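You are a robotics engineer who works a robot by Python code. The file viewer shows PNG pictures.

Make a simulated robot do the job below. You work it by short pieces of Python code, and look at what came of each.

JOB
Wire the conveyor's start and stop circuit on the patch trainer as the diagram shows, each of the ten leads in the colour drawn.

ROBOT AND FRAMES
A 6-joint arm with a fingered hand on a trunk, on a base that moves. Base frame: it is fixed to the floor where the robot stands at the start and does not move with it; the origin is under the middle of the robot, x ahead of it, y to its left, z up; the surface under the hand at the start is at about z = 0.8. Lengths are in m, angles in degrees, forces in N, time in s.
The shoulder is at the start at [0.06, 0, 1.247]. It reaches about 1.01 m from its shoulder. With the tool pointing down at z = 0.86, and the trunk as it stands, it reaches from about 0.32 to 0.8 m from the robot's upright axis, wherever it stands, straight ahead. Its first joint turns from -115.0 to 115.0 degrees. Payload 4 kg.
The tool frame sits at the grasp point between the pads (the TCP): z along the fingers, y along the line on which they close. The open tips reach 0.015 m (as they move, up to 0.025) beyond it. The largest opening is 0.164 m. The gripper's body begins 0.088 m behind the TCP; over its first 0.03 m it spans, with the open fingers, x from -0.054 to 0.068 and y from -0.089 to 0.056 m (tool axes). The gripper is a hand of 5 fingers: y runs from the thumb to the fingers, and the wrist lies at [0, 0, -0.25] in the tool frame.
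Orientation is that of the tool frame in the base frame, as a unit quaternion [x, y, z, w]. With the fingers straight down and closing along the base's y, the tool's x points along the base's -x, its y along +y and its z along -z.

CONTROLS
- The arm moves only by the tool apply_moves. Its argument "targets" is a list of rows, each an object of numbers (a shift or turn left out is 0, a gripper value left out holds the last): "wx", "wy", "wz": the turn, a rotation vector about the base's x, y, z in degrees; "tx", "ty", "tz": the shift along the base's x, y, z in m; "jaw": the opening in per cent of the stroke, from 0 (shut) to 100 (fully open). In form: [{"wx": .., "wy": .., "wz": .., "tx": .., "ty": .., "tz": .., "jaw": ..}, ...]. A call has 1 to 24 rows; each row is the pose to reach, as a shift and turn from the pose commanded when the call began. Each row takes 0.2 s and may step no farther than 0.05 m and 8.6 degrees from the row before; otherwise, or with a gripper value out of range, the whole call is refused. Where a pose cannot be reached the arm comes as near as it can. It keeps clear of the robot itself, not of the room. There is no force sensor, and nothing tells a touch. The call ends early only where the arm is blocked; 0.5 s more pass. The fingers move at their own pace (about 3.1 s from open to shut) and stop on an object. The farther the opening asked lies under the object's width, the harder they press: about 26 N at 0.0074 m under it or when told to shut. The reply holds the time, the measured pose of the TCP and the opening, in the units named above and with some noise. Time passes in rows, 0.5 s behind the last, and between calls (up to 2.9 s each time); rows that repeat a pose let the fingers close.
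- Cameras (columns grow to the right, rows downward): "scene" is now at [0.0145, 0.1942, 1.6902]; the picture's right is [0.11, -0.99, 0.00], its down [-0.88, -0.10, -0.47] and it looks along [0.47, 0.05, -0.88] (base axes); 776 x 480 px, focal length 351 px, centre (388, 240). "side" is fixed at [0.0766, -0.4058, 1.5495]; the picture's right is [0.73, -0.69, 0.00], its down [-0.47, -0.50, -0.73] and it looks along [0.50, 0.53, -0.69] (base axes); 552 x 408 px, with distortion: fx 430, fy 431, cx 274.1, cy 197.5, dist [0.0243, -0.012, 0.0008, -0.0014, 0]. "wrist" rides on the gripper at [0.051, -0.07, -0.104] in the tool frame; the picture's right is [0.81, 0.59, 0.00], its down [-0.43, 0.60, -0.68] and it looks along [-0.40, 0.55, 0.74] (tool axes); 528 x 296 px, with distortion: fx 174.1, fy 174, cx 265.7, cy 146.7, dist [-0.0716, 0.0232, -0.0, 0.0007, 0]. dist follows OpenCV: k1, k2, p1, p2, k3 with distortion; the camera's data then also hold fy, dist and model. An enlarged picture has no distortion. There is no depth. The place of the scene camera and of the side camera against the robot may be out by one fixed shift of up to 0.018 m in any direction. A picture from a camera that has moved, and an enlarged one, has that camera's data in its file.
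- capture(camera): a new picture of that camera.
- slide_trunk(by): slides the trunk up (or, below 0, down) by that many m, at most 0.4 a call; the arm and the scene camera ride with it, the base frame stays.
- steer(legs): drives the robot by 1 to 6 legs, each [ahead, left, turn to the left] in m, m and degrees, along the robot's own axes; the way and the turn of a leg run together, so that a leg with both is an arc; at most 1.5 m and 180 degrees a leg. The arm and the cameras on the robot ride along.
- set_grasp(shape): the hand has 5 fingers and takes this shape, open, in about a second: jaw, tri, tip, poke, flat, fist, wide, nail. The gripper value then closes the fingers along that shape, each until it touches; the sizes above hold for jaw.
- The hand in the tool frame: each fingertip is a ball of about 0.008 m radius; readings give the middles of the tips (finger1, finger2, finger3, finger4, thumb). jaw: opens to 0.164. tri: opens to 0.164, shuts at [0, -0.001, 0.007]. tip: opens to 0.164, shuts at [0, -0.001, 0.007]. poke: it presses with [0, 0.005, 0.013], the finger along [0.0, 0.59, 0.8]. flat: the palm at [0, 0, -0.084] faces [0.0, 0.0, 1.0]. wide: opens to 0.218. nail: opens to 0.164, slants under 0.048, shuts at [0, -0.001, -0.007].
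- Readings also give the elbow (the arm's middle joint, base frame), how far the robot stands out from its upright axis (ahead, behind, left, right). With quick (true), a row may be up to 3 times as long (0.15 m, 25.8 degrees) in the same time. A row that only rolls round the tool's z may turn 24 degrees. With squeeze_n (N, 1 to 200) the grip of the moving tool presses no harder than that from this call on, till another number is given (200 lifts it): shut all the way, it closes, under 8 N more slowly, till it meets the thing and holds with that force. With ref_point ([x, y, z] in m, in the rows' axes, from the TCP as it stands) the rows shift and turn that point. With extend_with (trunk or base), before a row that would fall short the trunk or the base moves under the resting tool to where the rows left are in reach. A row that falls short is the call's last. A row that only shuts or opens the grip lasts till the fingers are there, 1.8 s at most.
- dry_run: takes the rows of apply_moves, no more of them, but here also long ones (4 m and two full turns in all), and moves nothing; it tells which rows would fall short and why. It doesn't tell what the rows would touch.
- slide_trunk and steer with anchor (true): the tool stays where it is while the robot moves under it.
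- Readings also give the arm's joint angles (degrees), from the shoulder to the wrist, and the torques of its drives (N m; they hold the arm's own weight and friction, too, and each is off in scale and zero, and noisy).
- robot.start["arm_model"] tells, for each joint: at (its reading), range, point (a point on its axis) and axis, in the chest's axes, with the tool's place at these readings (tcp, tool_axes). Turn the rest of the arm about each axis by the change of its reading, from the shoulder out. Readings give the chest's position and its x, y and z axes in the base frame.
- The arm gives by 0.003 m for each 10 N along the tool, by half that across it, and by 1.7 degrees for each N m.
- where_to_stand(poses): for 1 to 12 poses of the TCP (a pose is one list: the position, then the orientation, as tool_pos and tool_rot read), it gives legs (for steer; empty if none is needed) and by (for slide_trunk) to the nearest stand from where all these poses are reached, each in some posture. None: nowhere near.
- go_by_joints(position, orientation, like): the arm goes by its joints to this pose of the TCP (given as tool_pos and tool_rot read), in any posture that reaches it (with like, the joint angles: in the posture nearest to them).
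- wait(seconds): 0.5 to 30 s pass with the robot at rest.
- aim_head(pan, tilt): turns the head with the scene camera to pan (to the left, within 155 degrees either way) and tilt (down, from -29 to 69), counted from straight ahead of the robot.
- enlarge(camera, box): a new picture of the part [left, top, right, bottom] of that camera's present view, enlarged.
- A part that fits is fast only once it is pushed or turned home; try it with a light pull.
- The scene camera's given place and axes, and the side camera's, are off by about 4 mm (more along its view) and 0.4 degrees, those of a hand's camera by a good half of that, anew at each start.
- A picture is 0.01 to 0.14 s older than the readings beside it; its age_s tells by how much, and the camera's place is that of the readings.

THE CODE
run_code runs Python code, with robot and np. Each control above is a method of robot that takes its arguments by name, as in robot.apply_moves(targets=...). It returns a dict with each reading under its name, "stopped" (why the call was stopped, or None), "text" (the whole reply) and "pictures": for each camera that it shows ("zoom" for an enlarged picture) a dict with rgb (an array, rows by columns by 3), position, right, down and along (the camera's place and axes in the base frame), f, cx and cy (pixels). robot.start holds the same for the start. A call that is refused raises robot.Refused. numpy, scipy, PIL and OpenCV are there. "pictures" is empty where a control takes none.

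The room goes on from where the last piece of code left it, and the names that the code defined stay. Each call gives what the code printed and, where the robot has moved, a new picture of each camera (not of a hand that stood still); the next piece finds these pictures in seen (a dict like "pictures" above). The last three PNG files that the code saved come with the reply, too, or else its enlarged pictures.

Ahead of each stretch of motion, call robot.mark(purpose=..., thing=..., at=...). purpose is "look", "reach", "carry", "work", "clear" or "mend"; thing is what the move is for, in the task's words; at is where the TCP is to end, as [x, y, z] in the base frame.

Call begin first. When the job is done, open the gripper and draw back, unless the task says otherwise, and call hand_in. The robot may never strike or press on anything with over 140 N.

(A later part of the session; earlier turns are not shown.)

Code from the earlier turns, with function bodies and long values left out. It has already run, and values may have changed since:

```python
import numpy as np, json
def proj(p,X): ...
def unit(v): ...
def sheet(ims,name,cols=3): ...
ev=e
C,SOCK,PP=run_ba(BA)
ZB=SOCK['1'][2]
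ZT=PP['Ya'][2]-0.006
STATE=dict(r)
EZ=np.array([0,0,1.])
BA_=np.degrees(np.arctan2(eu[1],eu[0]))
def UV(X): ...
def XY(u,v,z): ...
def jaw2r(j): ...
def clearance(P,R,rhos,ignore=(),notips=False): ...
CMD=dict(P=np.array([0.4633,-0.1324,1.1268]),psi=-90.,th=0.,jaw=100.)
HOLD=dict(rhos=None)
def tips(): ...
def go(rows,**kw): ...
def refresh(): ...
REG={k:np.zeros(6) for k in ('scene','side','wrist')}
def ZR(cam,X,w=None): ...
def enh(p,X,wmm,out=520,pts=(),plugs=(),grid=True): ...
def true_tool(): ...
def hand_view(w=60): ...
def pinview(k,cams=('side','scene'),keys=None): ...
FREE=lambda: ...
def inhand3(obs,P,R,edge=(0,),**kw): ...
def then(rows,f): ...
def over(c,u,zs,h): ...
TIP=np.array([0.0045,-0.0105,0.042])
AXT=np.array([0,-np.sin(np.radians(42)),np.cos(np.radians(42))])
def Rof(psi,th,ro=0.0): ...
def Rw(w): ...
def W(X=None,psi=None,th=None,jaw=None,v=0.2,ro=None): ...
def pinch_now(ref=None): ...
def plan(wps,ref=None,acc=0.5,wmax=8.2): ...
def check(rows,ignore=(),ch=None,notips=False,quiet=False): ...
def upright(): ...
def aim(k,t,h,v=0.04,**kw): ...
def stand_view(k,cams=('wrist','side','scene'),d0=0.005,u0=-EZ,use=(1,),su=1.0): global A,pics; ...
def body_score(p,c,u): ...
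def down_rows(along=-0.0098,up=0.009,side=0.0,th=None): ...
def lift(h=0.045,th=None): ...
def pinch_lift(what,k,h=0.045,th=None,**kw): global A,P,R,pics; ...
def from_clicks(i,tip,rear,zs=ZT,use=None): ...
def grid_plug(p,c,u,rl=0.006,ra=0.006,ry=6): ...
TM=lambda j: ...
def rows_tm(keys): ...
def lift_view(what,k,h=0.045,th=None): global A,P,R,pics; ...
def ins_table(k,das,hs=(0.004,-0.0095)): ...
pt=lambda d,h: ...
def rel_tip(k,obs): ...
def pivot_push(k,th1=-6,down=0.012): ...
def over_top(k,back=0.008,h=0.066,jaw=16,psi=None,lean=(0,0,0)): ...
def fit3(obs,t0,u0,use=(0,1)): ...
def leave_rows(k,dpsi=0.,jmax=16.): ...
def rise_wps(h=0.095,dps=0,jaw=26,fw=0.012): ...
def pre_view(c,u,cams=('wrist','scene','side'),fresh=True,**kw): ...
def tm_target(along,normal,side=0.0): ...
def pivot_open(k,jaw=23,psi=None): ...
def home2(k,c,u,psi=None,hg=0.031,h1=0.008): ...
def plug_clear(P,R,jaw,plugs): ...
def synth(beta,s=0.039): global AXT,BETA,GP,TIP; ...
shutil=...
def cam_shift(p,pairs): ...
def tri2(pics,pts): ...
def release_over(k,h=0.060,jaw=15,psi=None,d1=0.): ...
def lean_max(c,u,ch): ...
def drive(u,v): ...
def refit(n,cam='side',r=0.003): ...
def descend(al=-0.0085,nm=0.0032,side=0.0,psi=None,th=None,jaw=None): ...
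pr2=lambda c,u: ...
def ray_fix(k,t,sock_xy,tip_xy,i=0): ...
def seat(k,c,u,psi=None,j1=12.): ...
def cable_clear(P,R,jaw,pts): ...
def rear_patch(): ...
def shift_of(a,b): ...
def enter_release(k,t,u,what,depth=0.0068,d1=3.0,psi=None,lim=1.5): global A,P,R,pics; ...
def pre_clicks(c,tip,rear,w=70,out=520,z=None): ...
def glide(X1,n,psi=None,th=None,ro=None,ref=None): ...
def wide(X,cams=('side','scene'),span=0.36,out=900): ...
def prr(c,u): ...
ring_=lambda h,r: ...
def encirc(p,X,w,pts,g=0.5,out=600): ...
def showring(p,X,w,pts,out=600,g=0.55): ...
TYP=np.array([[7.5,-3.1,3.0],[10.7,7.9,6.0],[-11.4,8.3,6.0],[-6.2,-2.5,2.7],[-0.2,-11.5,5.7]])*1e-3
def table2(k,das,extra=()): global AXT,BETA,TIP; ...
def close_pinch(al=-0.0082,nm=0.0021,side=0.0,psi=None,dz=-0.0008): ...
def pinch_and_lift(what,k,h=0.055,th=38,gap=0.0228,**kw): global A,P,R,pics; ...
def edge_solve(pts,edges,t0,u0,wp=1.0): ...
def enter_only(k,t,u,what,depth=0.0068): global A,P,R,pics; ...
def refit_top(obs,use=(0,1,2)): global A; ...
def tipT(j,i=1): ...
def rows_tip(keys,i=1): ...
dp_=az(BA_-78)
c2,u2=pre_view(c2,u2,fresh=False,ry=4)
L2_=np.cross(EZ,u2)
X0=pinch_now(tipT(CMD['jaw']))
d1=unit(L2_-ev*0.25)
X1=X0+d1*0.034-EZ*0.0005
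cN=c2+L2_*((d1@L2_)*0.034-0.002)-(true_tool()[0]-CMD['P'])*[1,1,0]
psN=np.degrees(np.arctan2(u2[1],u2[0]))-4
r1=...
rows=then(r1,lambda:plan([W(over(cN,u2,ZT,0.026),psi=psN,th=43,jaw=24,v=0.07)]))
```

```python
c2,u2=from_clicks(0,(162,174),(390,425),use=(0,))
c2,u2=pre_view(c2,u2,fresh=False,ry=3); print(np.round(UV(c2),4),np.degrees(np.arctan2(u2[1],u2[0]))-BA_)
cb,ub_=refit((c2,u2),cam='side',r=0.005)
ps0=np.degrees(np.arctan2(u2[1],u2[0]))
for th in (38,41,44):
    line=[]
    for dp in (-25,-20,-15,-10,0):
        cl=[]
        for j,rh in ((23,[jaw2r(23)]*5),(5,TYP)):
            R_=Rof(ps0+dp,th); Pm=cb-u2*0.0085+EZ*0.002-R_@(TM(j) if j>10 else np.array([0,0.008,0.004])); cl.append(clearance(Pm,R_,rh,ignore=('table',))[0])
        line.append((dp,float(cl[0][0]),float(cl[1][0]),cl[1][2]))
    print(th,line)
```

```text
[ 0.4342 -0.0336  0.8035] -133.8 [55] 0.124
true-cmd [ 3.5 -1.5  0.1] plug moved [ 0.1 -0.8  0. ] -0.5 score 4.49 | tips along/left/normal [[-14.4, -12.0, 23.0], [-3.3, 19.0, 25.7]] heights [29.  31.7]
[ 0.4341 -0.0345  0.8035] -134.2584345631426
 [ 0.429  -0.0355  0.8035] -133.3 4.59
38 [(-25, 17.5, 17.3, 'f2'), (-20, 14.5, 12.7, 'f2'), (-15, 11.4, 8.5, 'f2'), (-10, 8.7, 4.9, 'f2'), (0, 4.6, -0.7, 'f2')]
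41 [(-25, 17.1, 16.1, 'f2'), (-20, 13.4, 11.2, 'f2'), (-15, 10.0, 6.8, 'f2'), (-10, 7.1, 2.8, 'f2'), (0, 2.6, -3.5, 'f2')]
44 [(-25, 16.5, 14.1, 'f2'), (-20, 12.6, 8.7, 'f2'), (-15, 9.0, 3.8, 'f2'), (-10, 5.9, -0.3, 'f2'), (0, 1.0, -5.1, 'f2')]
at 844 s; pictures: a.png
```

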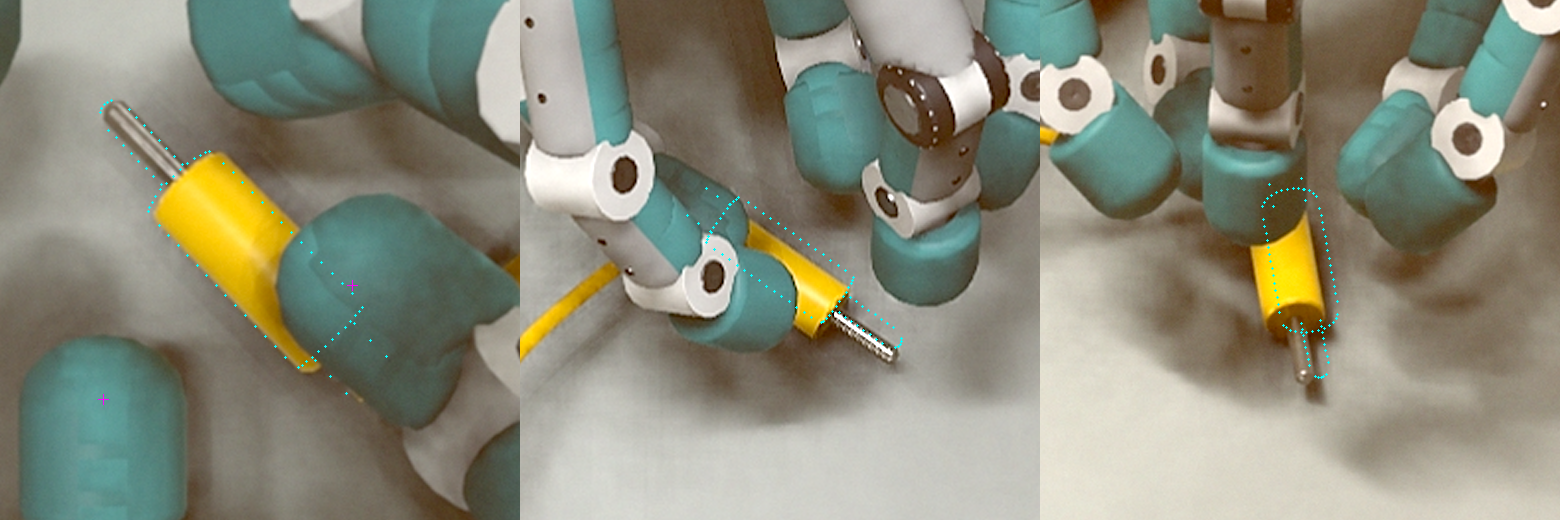

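```python
rows=descend(al=-0.0062,nm=0.0032,side=0.0,psi=ps0-14,th=42,jaw=24)
if check(rows):
    robot.mark(purpose='reach',thing='second yellow plug',at=[float(x) for x in rows[-1]['P']])
    go(rows); tips(); c2,u2=pre_view(c2,u2,ry=4,rl=0.006,ra=0.006)
```

```text
4 rows; joints [-21.  47. 107. -15.  65.  -9.] [-21.  48. 108. -14.  67.  -9.] jump 2 OK | nearest [(0.8, 'table', 'f2tip', 3), (8.0, 'board', 'f2', 3), (37.3, 'motor', 'palm', 3)]
t 845.4 err mm [ 1.2 -1.2 -0.1] deg [-0.1 -0.1 -0.2] width 0.0397 q [-21.  48. 108. -15.  65.  -9.] stopped None
tips mm [[26.9, -8.9, 7.4], [16.7, 24.3, 7.3], [-16.2, 21.8, 6.1], [-27.1, -9.4, 6.4], [0.1, -28.3, 6.2]]
true-cmd [ 3.7 -0.9  0.8] plug moved [ 2.3  2.5 -0. ] 3.5 score 5.0 | tips along/left/normal [[-8.9, -15.9, 2.5], [2.0, 15.1, 5.2]] heights [ 8.5 11.2]
at 846 s; pictures: scene, wrist, side, a.png
```

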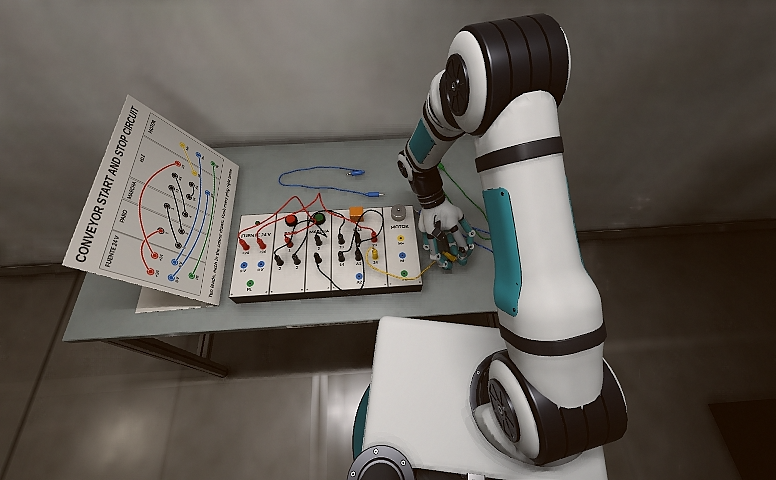

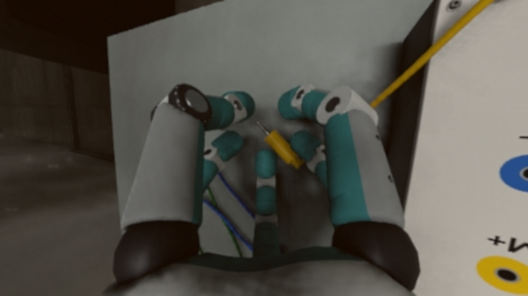

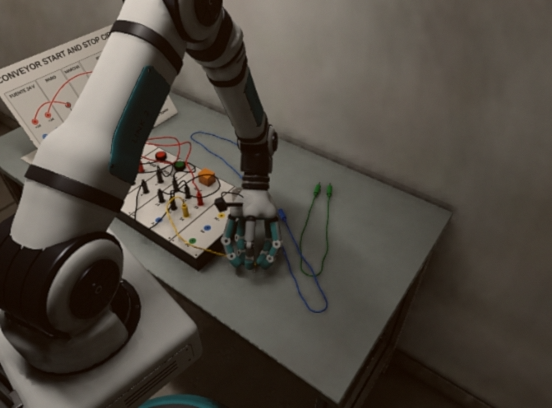

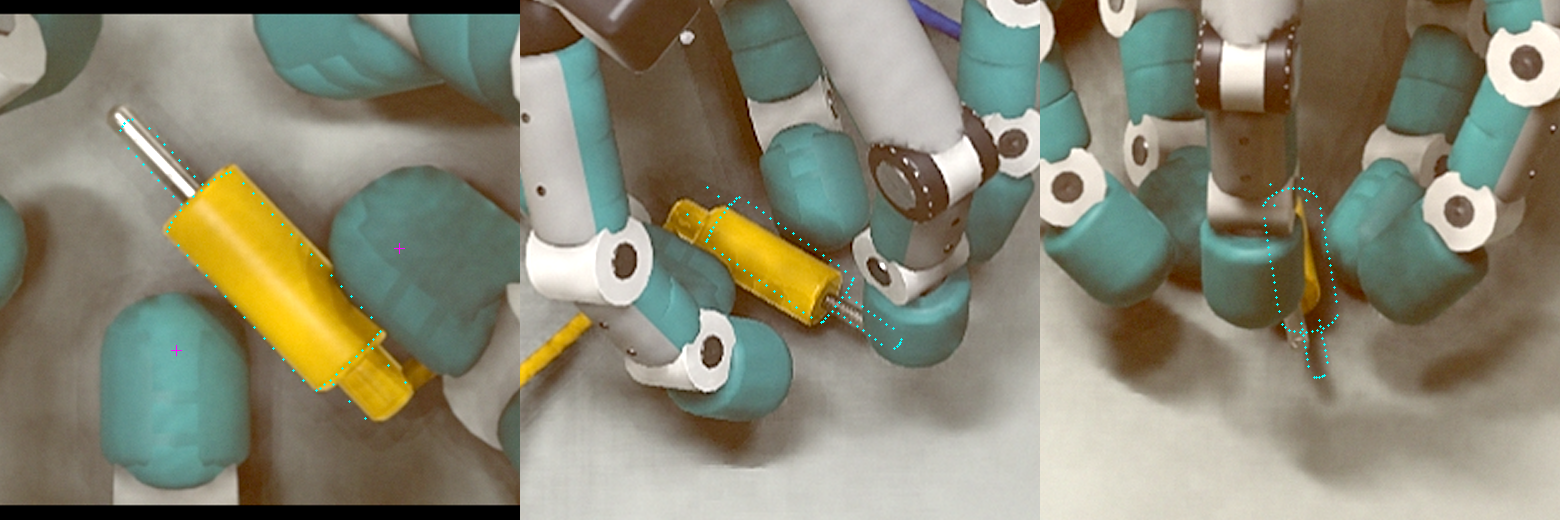

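```python
rows=close_pinch(al=-0.0055,nm=0.0026,side=0.0,dz=-0.0015)
if check(rows):
    go(rows,squeeze_n=10); T=tips()
    if T[1][0]-T[2][0]>0.0215:
        HOLD['rhos']=np.array(STATE['fingertips']); T=np.array(STATE['fingertips']); MID=(T[1]+T[2])/2; X0=pinch_now(MID)
        rows=plan([W(X0+EZ*0.008-ev*0.006,v=0.05),W(XY(0.43,-0.060,X0[2]+0.014),psi=BA_-115,v=0.08),W(XY(0.428,-0.066,X0[2]+0.014),psi=BA_-74,th=44,v=0.08)],ref=MID)
        if check(rows):
            robot.mark(purpose='carry',thing='second yellow plug, out from the wall',at=[float(x) for x in rows[-1]['P']]); go(rows); tips(); HOLD['rhos']=np.array(STATE['fingertips'])
    A,pics,P,R=hand_view()
```

```text
6 rows; joints [-22.  49. 105. -15.  65.  -9.] [-22.  51. 106. -15.  65.  -9.] jump 2 OK | nearest [(-2.0, 'table', 'f2tip', 4), (3.5, 'board', 'f2', 4), (24.4, 'motor', 'palm', 4)]
t 847.2 err mm [-0.  -2.6 -0.8] deg [-0.1 -0.1 -0.2] width 0.0228 q [-22.  50. 105. -15.  66.  -9.] stopped None
tips mm [[8.1, -4.1, 2.3], [12.0, 9.5, 4.5], [-12.4, 9.5, 4.1], [-10.8, -4.3, 2.8], [0.2, -13.8, 3.8]]
11 rows; joints [-35.  39. 105. -76.  45. -16.] [-21.  50. 136. -15.  66.  -7.] jump 9 OK | nearest [(7.1, 'table', 'f2tip', 0), (9.7, 'board', 'f2', 0), (30.1, 'motor', 'palm', 0)]
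t 849.9 err mm [ 2.1 -2.  -1. ] deg [ 0.2 -0.2  0.2] width 0.0195 q [-35.  38. 136. -76.  45.  -7.] stopped None
tips mm [[7.4, -3.1, 2.2], [12.0, 9.5, 4.5], [-12.0, 8.8, 4.8], [-8.9, -4.0, 3.6], [-0.1, -12.0, 4.6]]
at 850 s; pictures: scene, wrist, side, a.png
```

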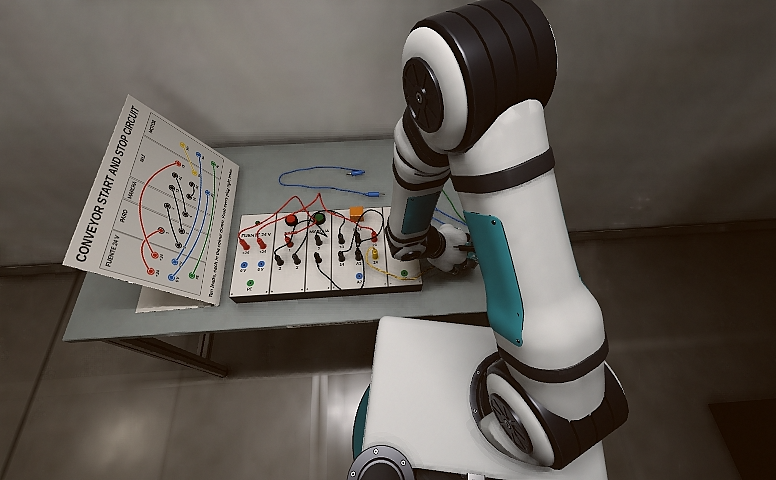

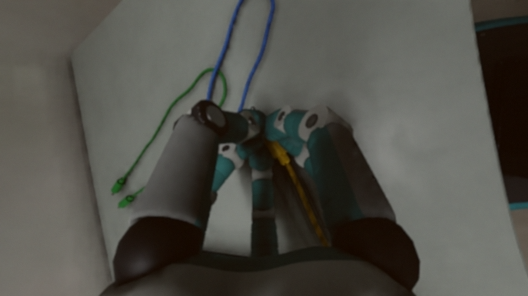

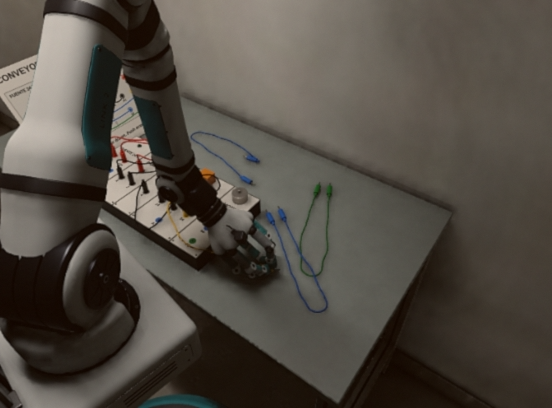

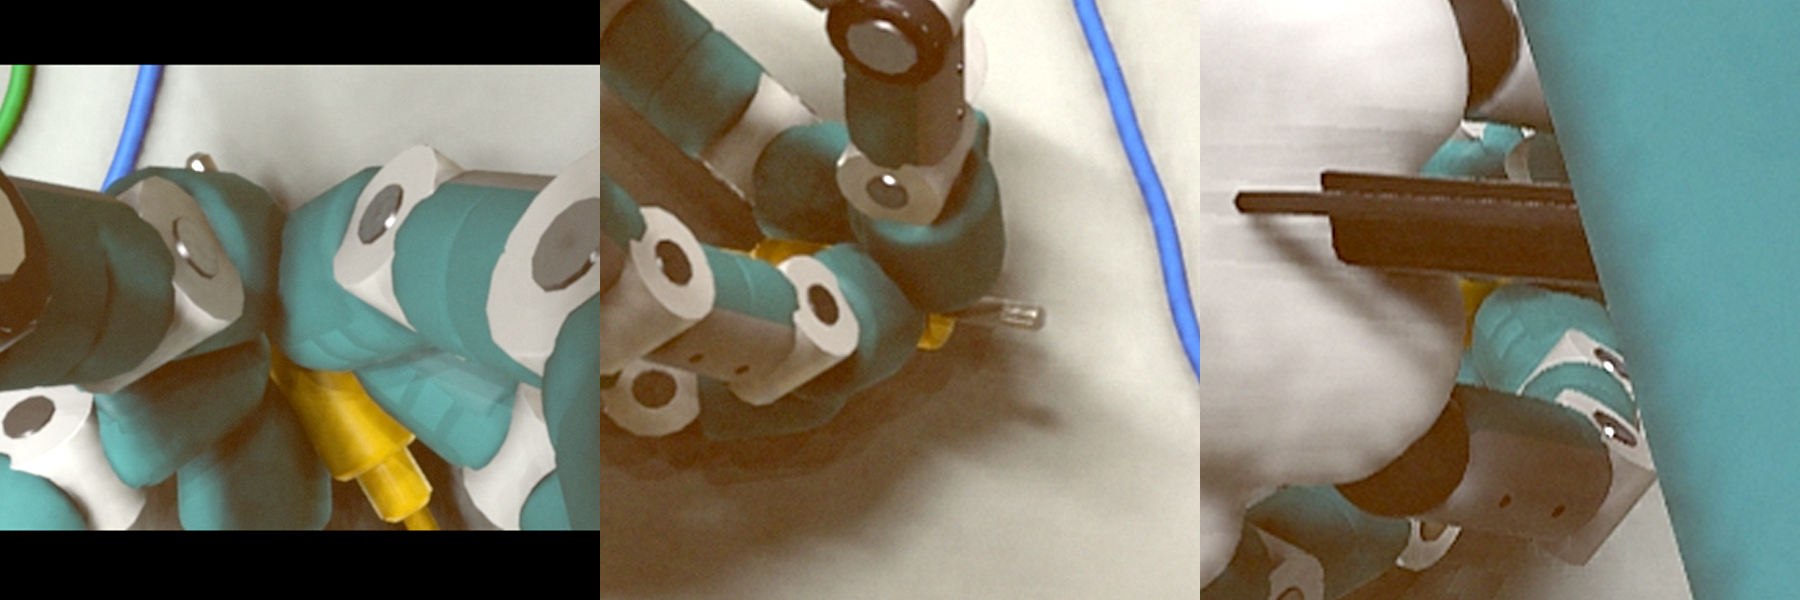

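```python
t,u=inhand3([(0,(195,156),0),(0,(409,510),0.053),(1,(446,317),0)],P,R,edge=(),beta=(50,8),sp=(0.036,0.005),ax=(0,0.15))
print(np.round(UV(t)-[0,0,ZT],4),np.round(UV(u),3))
```

```text
tip [ -2.1 -16.3  27.2] axis [-0.08  -0.736  0.672] beta 47.6 pinch from tip 34.1 off axis -0.5 thumb behind tip 18.5 [ 0.89  0.19 -0.41 -0.67 -0.06 -0.71 -0.12 -0.09 -0.11 -0.08 -0.06]
[ 0.442  -0.0975  0.0253] [ 0.353 -0.935  0.024]
at 850 s; pictures: none, as the robot has not moved
```

```python
T=np.array(STATE['fingertips']); MID=(T[1]+T[2])/2; X0=pinch_now(MID); hm=(P+R@MID)[2]-ZT; print('tips height',hm)
X1=X0-EZ*(hm-0.0088)
r1=plan([W(X1,v=0.04)],ref=MID)
def f():
    uu=unit(u*[1,1,0]); return rows_tm([(X1-EZ*0.0003,None,None,14,1),(X1,None,None,23,2),(X1-uu*0.0035+EZ*0.0005,CMD['psi']+4,None,23,2)])
rows=then(r1,f)
if check(rows):
    robot.mark(purpose='reach',thing='second yellow plug: grip further back',at=[float(x) for x in rows[-1]['P']]); go(rows); HOLD['rhos']=None; tips()
    c0=t-u*0.0305; c0[2]=ZT+0.006; c2,u2=pre_view(c0,unit(u*[1,1,0]),ry=6,rl=0.006,ra=0.006)
```

```text
tips height 0.023961072924887805
7 rows; joints [-35.  40. 135. -83.  44.  -6.] [-34.  42. 137. -77.  45.  -4.] jump 2 OK | nearest [(-1.7, 'table', 'f2tip', 2), (14.1, 'board', 'palm', 1), (75.1, 'plug 24', 'wrist', 1)]
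t 851.8 err mm [ 0.9 -2.3  0.6] deg [-0.  -0.1 -0.1] width 0.0393 q [-34.  39. 138. -83.  44.  -5.] stopped None
tips mm [[24.7, -8.2, 5.8], [16.6, 23.4, 5.7], [-15.8, 23.3, 5.7], [-25.8, -7.9, 6.5], [0.1, -27.6, 6.9]]
true-cmd [2.  1.4 2.9] plug moved [2.5 0.7 0. ] -3.0 score 5.0 | tips along/left/normal [[-8.7, -19.3, 4.2], [-9.9, 13.0, 4.3]] heights [10.2 10.3]
at 852 s; pictures: scene, wrist, side, a.png
```

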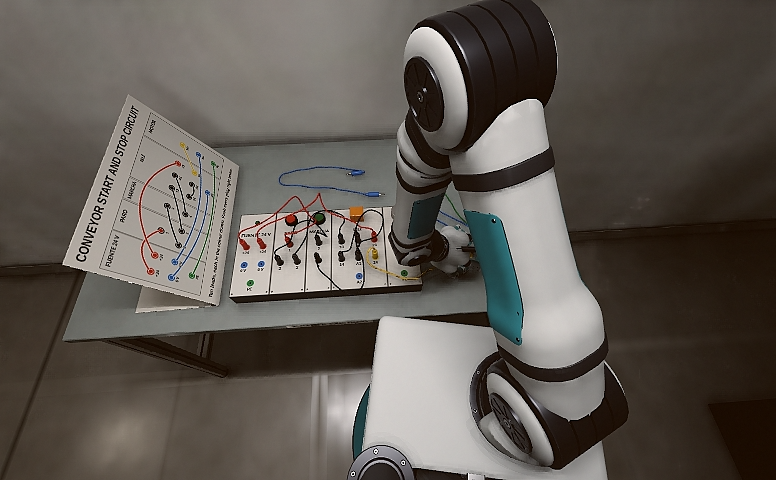

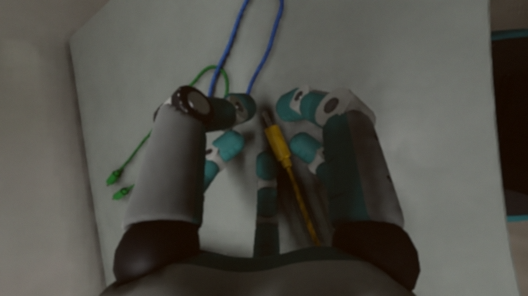

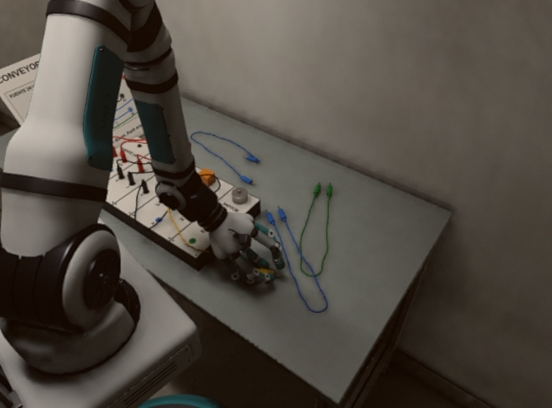

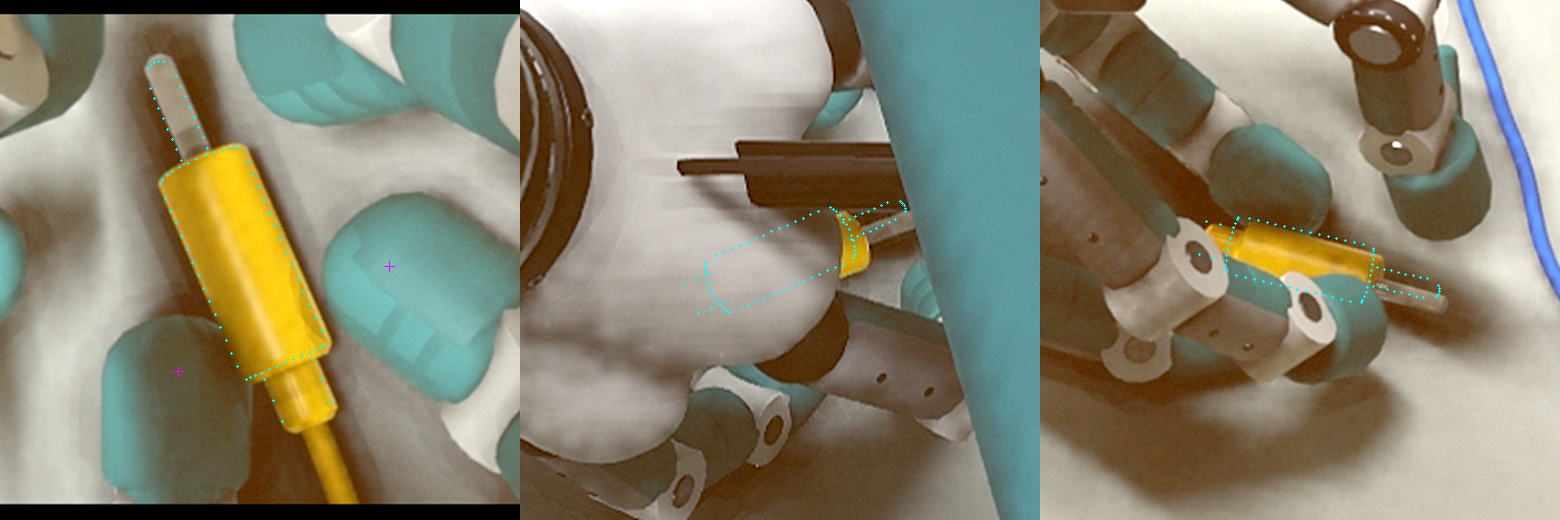

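```python
pinch_and_lift('second yellow plug','M+',h=0.045,side=-0.001,al=-0.0086,nm=0.0019,dz=-0.002,psi=CMD['psi']-2)
```

```text
6 rows; joints [-36.  41. 135. -80.  44.  -5.] [-35.  42. 136. -80.  44.  -3.] jump 2 OK | nearest [(-5.3, 'table', 'f2tip', 4), (10.1, 'board', 'palm', 4), (73.2, 'plug 24', 'wrist', 4)]
t 853.5 err mm [ 1.1 -2.2  1.2] deg [0.2 0.2 0.2] width 0.0201 q [-36.  41. 136. -80.  44.  -4.] stopped None
tips mm [[9.5, -4.0, 2.0], [12.3, 7.8, 3.0], [-13.1, 8.1, 2.2], [-8.5, -2.8, 1.6], [-0.2, -12.2, 3.5]]
tips mm [[9.5, -4.0, 2.0], [12.3, 7.8, 3.0], [-13.1, 8.1, 2.2], [-8.5, -2.8, 1.6], [-0.2, -12.2, 3.5]]
t 854.7 err mm [ 2.4 -1.7 -0.3] deg [ 0.1 -0.1 -0. ] width 0.0201 q [-32.  30. 140. -74.  40. -16.] stopped None
tips mm [[8.6, -3.0, 1.8], [11.3, 8.2, 4.0], [-11.9, 8.9, 3.4], [-8.5, -2.8, 1.6], [-1.1, -11.0, 2.8]]
at 855 s; pictures: scene, wrist, side, a.png
```

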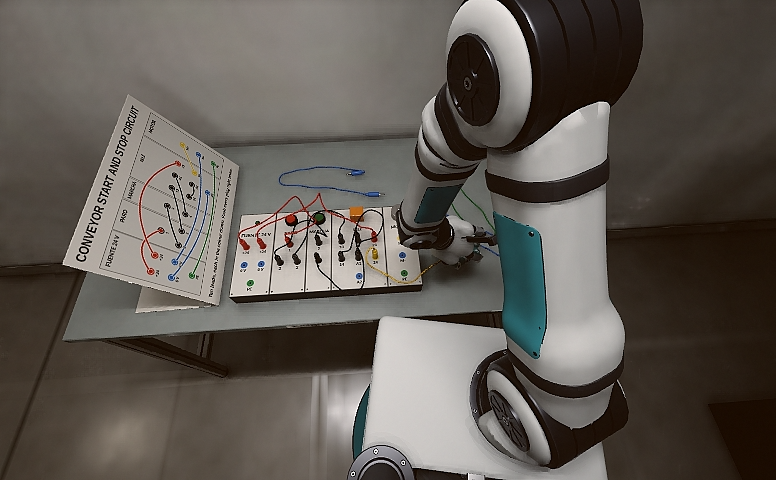

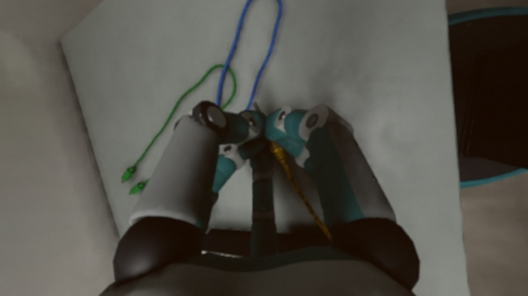

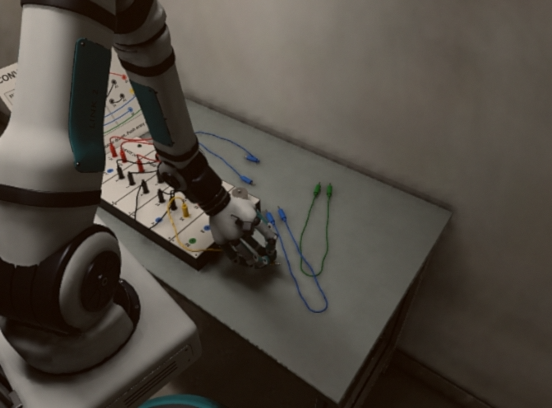

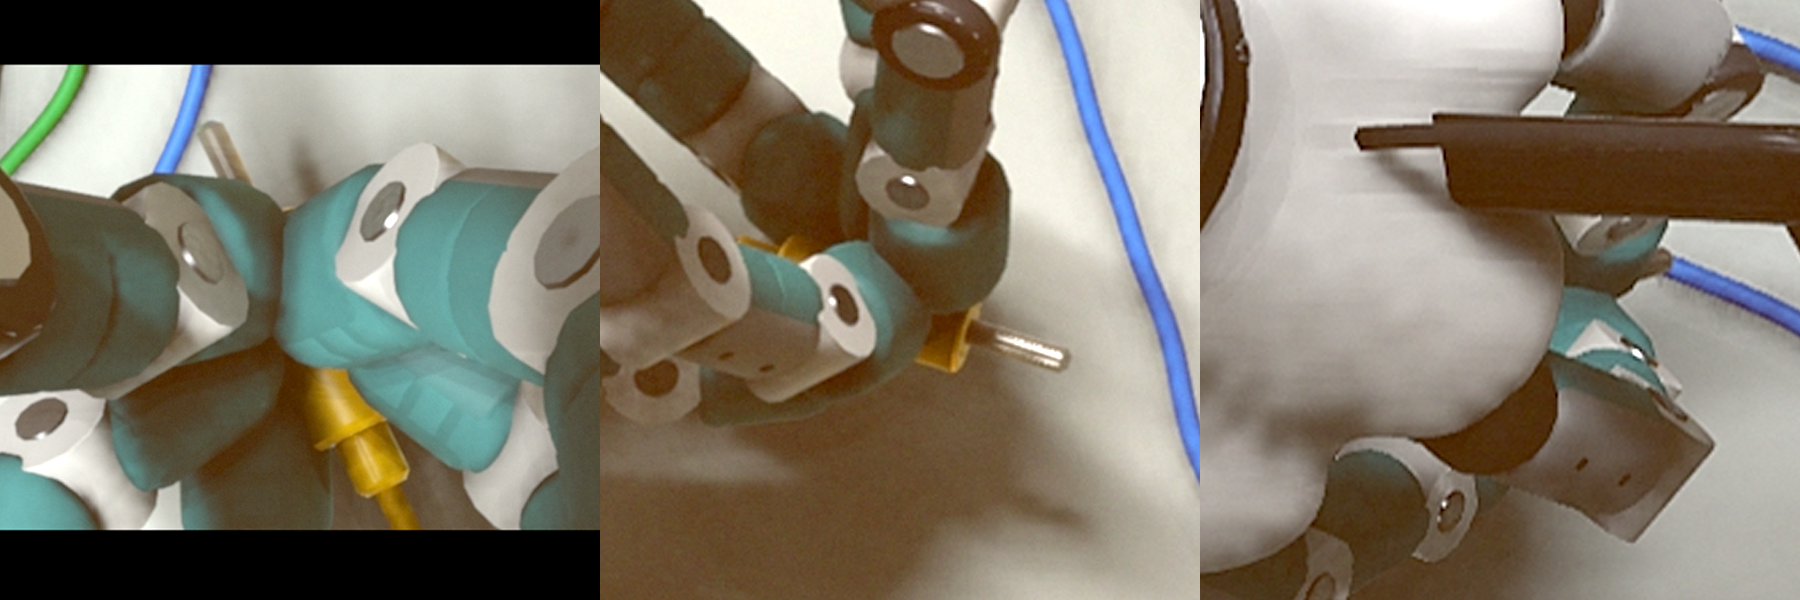

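```python
t,u=inhand3([(0,(207,123),0),(0,(383,486),0.053)],P,R,edge=(),beta=(49,3),sp=(0.040,0.002),ax=(0,0.1))
RE=TIP-AXT*0.053
k='M+'; S_=SOCK[k]; o=upright(); o['th']=max(o['th'],-47.5); o['ro']*=0.5; ps=BA_+180+100-360
wps=[W(XY(0.46,-0.03,ZB+0.07),psi=-66,th=8,v=0.14),
     W(XY(0.52,0.07,ZB+0.145),psi=-68,th=-22,v=0.16),
     W(XY(0.565,0.16,ZB+0.14),psi=ps,th=-38,v=0.14),
     W(XY(0.545,0.15,ZB+0.085),th=o['th']+2,ro=o['ro'],v=0.12),
     W(XY(0.485,0.10,ZB+0.055),th=o['th'],v=0.1),
     W(S_+EZ*0.032,v=0.07),W(S_+EZ*0.012,v=0.05)]
rows=plan(wps,ref=TIP)
if check(rows):
    robot.mark(purpose='carry',thing='second yellow plug to socket M+',at=[float(x) for x in rows[-1]['P']])
    go(rows); tips()
    A,pics,P,R,t,u=pinview(k,keys=FREE(),cams=('side','scene'))
    wide(XY(0.47,0.12,ZB+0.03),span=0.36)
```

```text
tip [  0.7 -18.8  29.7] axis [ 0.016 -0.758  0.652] beta 49.3 pinch from tip 37.7 off axis 1.9 thumb behind tip 23.5 [ 0.01  0.03 -0.03 -0.04 -0.07 -0.13  0.03 -0.23  0.02]
24 rows; joints [ -30.   10.  107.  -66.   32. -156.] [ -2.  37. 139.  57.  61. -25.] jump 19 OK | nearest [(24.2, 'motor', 'f4', 23), (26.0, 'board', 'f5', 23), (53.4, 'plug 23', 'f3tip', 23)]
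t 860.3 err mm [ 0.6 -1.7 -2.5] deg [ 0.3 -0.  -0.2] width 0.0186 q [  -2.   36.  122.   57.   57. -156.] stopped None
tips mm [[8.0, -3.5, 2.8], [10.8, 9.2, 4.5], [-12.5, 9.2, 3.4], [-8.4, -1.8, 2.0], [-0.2, -11.1, 4.2]]
wrist M+(3.9,4.2|8.1,48) A2(1.5,5.2|8.0,37) PER(1.8,3.9|8.2,48)
 -> [ 2.84 -3.26 -1.31  0.12  0.03  0.01] rms 0.42
true-cmd [ 0.3 -1.2 -0.4] tip-socket [ 0.39 -0.99 11.61] axis [ 0.0041 -0.0264 -0.9996]
at 865 s; pictures: scene, wrist, side, a.png, w.png
```

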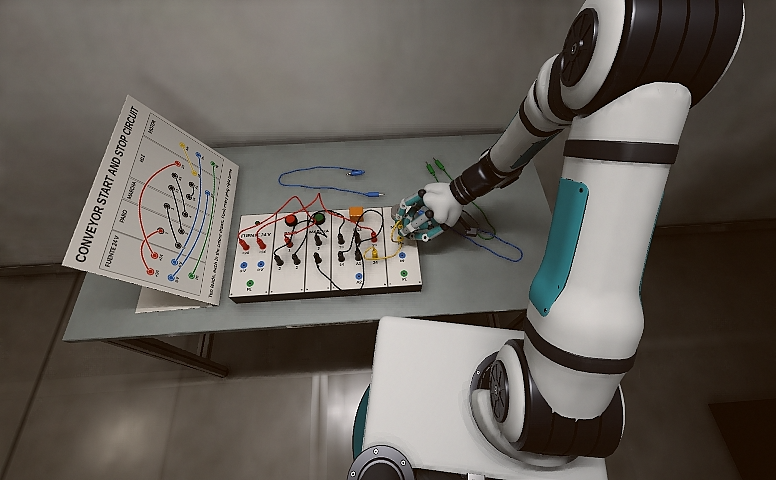

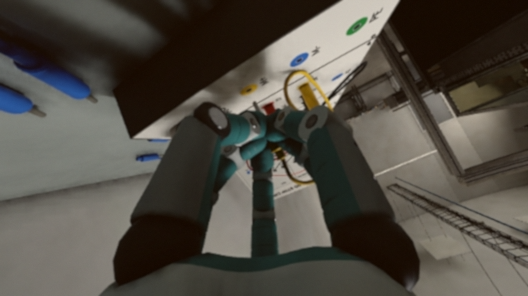

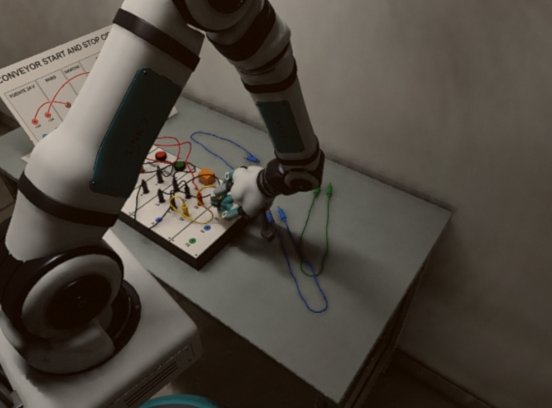

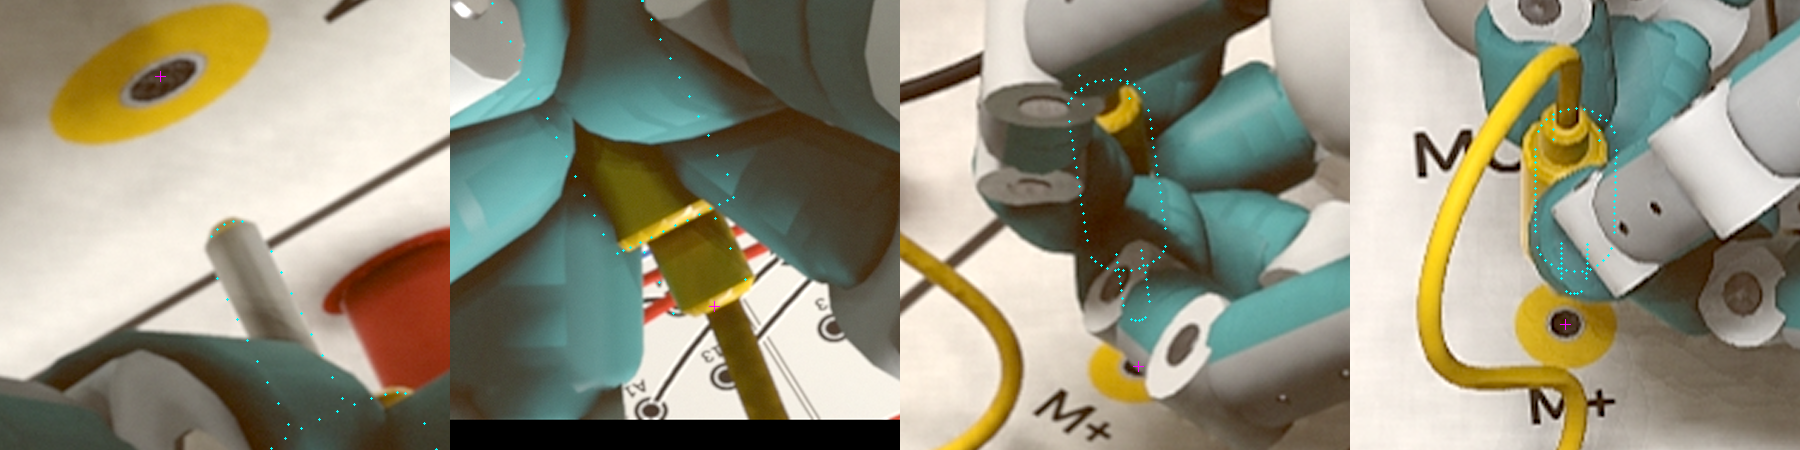

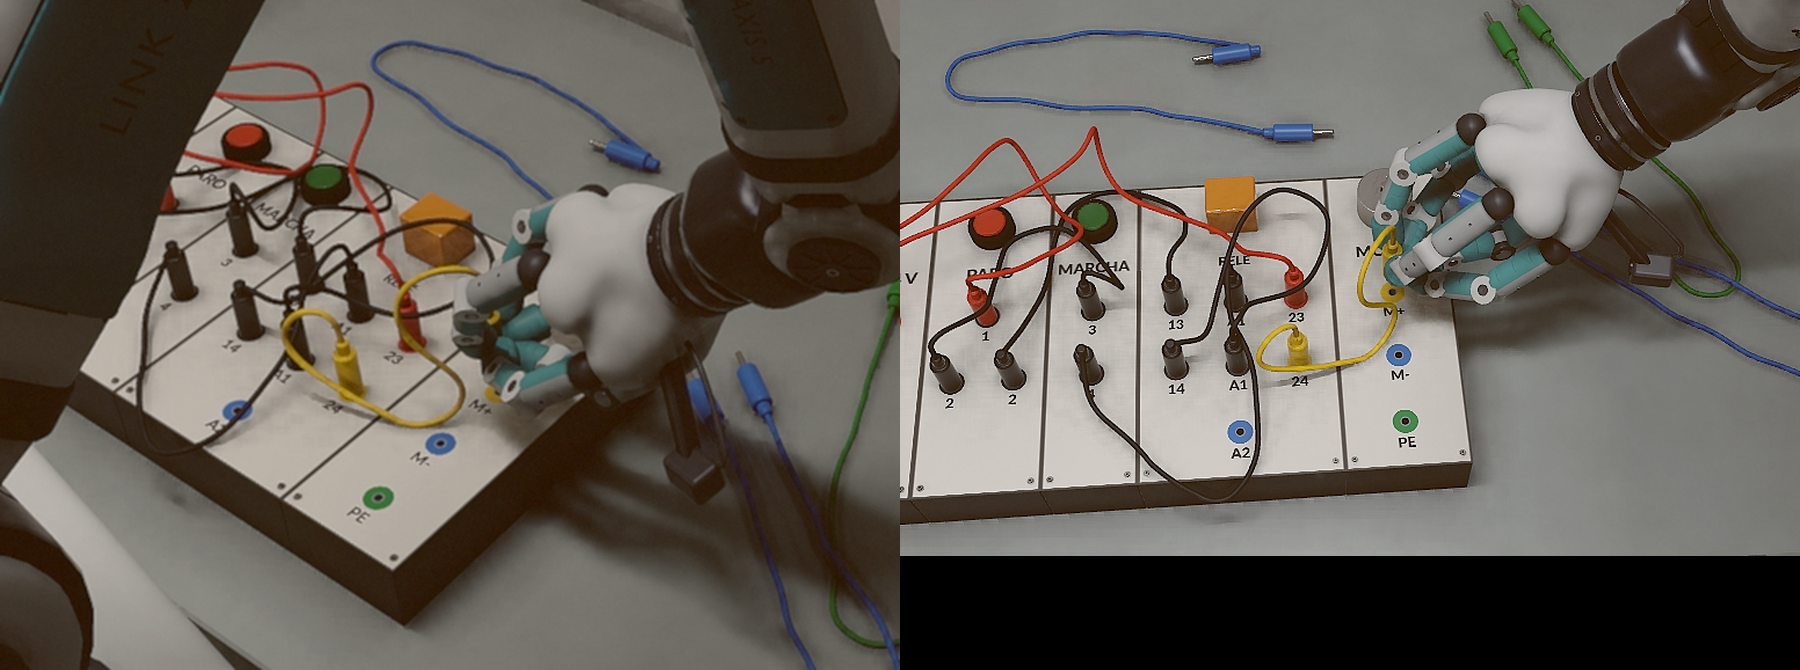

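```python
pk_=pics; Ak=A
B=enh(pics[3],t-u*0.03,44,out=660,plugs=[(t-u*0.0305,u)],pts=[S_]); sheet([B[0]],'a.png')
```

```text
at 865 s; pictures: a.png
```

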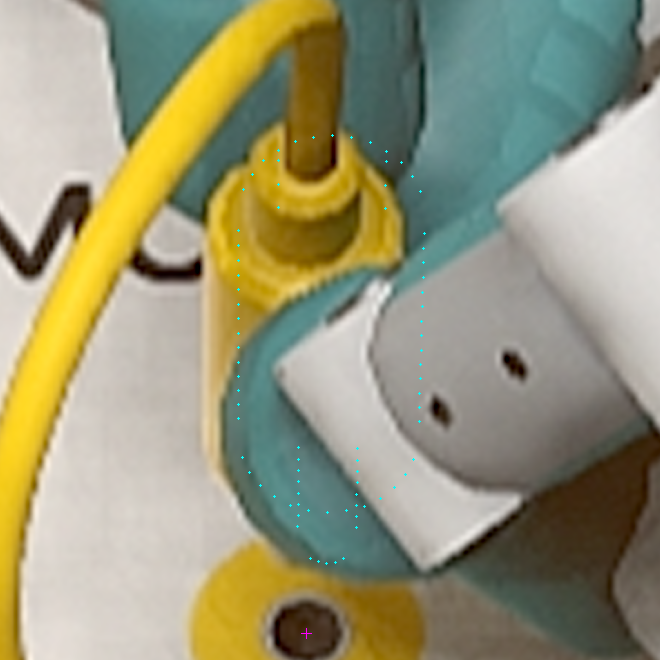

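```python
sh=proj(pk_[3],S_)[0]-B[1]((307,630)); sw=proj(pk_[0],S_)[0]-Ak[0][1]((163,79))
t,u=edge_solve([(pk_[0],Ak[0][1]((223,220))+sw,0),(pk_[1],Ak[1][1]((269,298))+sw*(pk_[1]['f']/pk_[0]['f']),0.053),(pk_[3],B[1]((307,168))+sh,0.053)],[(pk_[3],B[1](q)+sh) for q in ((205,235),(403,235),(203,330),(203,430))],t,u)
o=upright(); rows=aim(k,t,0.0035,th=max(o['th'],-47.5),ro=o['ro'],v=0.03)
if check(rows):
    go(rows); tips(); A,pics,P,R,t,u=pinview(k,keys=FREE(),cams=('scene',))
    A[2]=enh(pics[2],t-u*0.026,44,out=660,plugs=[(t-u*0.0305,u)],pts=[S_]); sheet([a[0] for a in A],'a.png')
```

```text
tip [ -0.1 -18.5  31.9] axis [ 0.001 -0.758  0.652] beta 49.3 pinch from tip 39.2 off axis 3.1 thumb behind tip 23.7 (np.float64(0.52), array([-0.01,  0.05,  0.15, -0.06,  0.  , -0.29,  0.06,  0.07,  0.04, -0.02, -0.01,  0.07,  0.03,  0.16, -0.03, -0.03,  0.  , -0.02, -0.  ]))
tip-socket uv [ 0.65  0.95 10.42] [ 0.015 -0.023 -1.   ]
2 rows; joints [  -3.   37.  121.   57.   57. -156.] [  -2.   38.  122.   57.   57. -156.] jump 1 OK | nearest [(19.4, 'board', 'f5', 1), (19.8, 'motor', 'f4', 1), (52.2, 'plug 23', 'f3tip', 1)]
t 867.3 err mm [ 0.2 -1.  -1.6] deg [ 0.4  0.2 -0.3] width 0.0186 q [  -2.   38.  121.   57.   57. -156.] stopped None
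tips mm [[8.0, -3.5, 2.8], [10.8, 9.2, 4.5], [-12.5, 9.2, 3.4], [-8.4, -1.8, 2.0], [-0.2, -11.1, 4.2]]
wrist M+(2.9,2.9|8.1,47) M-(2.0,2.5|8.2,48) A2(1.3,2.8|8.0,33) PER(1.0,2.3|8.1,48)
 -> [ 1.9  -2.56 -0.12  0.13 -0.03 -0.08] rms 0.28
true-cmd [ 0.6 -0.8 -0.7] tip-socket [0.17 0.52 3.27] axis [ 0.0083 -0.0211 -0.9997]
at 870 s; pictures: scene, wrist, side, a.png
```

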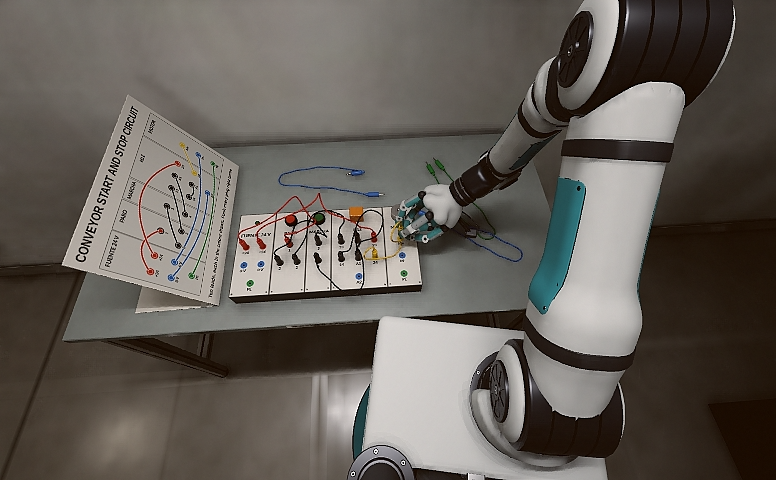

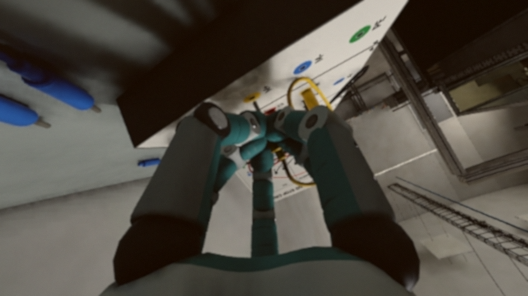

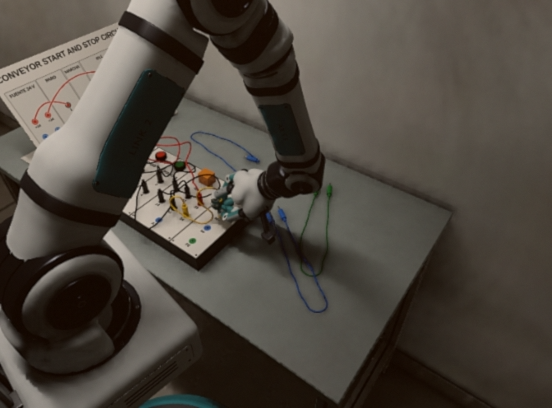

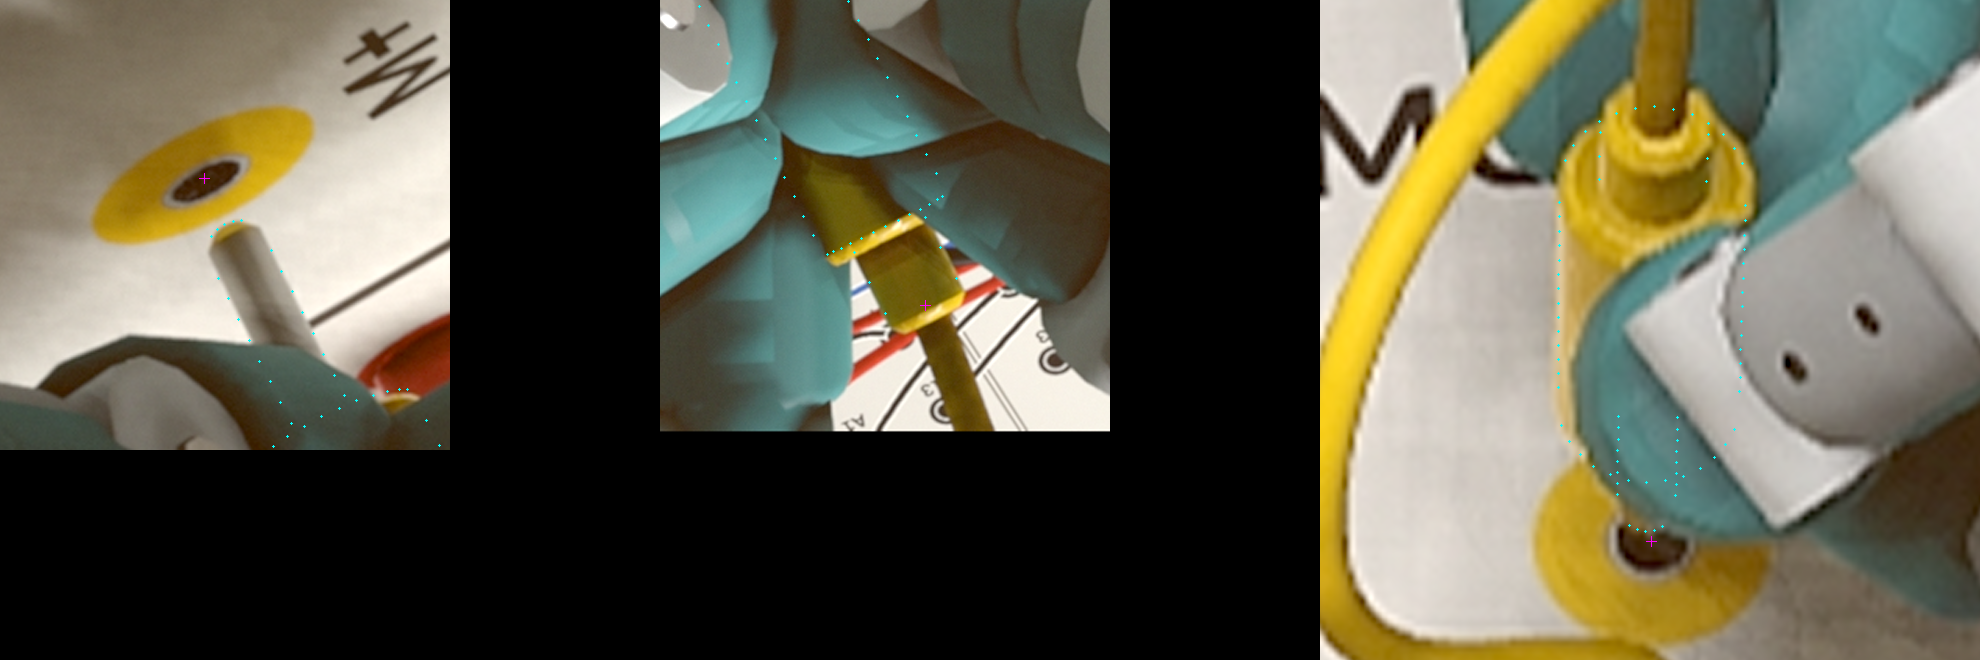

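```python
t2=ray_fix(k,t,(206,181),(228,225))
r_=enter_only(k,t2,u,'second yellow plug',depth=0.0075)
shutil.copy('a.png','b.png')
if r_ and np.linalg.norm(r_[0])<1.5 and r_[1]>0.7:
    rows=pivot_open(k,psi=BA_+180+95-360)
    if check(rows):
        go(rows); HOLD['rhos']=None; tips(); c,u=stand_view(k,use=(0,1,2),su=0.15,d0=0.006)
```

```text
tip-socket uv [0.07 0.49 3.19]
4 rows; joints [  -2.   38.  121.   57.   56. -158.] [  -2.   40.  121.   58.   56. -157.] jump 1 OK | nearest [(9.3, 'board', 'f5', 3), (14.2, 'motor', 'f4', 3), (49.0, 'table', 'f5', 3)]
t 873.0 err mm [ 2.1 -2.2 -0.6] deg [ 0.5  0.2 -0.2] width 0.0186 q [  -2.   39.  121.   58.   57. -157.] stopped None
plug shift in the fingers (mm) [0.1 0.5] 0.6
tips mm [[8.0, -3.5, 2.8], [10.8, 9.2, 4.5], [-12.5, 9.2, 3.4], [-8.4, -1.8, 2.0], [-0.2, -11.1, 4.2]]
wrist M-(0.9,5.7|8.3,45) PER(-1.0,5.5|8.3,46)
 -> [ 1.36 -2.44 -0.11 -0.17 -0.09  0.01] rms 0.13
true-cmd [ 1.  -0.8  0.4] tip-socket [ 0.78 -0.71 -6.31] axis [ 0.0085 -0.0229 -0.9997]
at 876 s; pictures: scene, wrist, side, a.png, b.png
```

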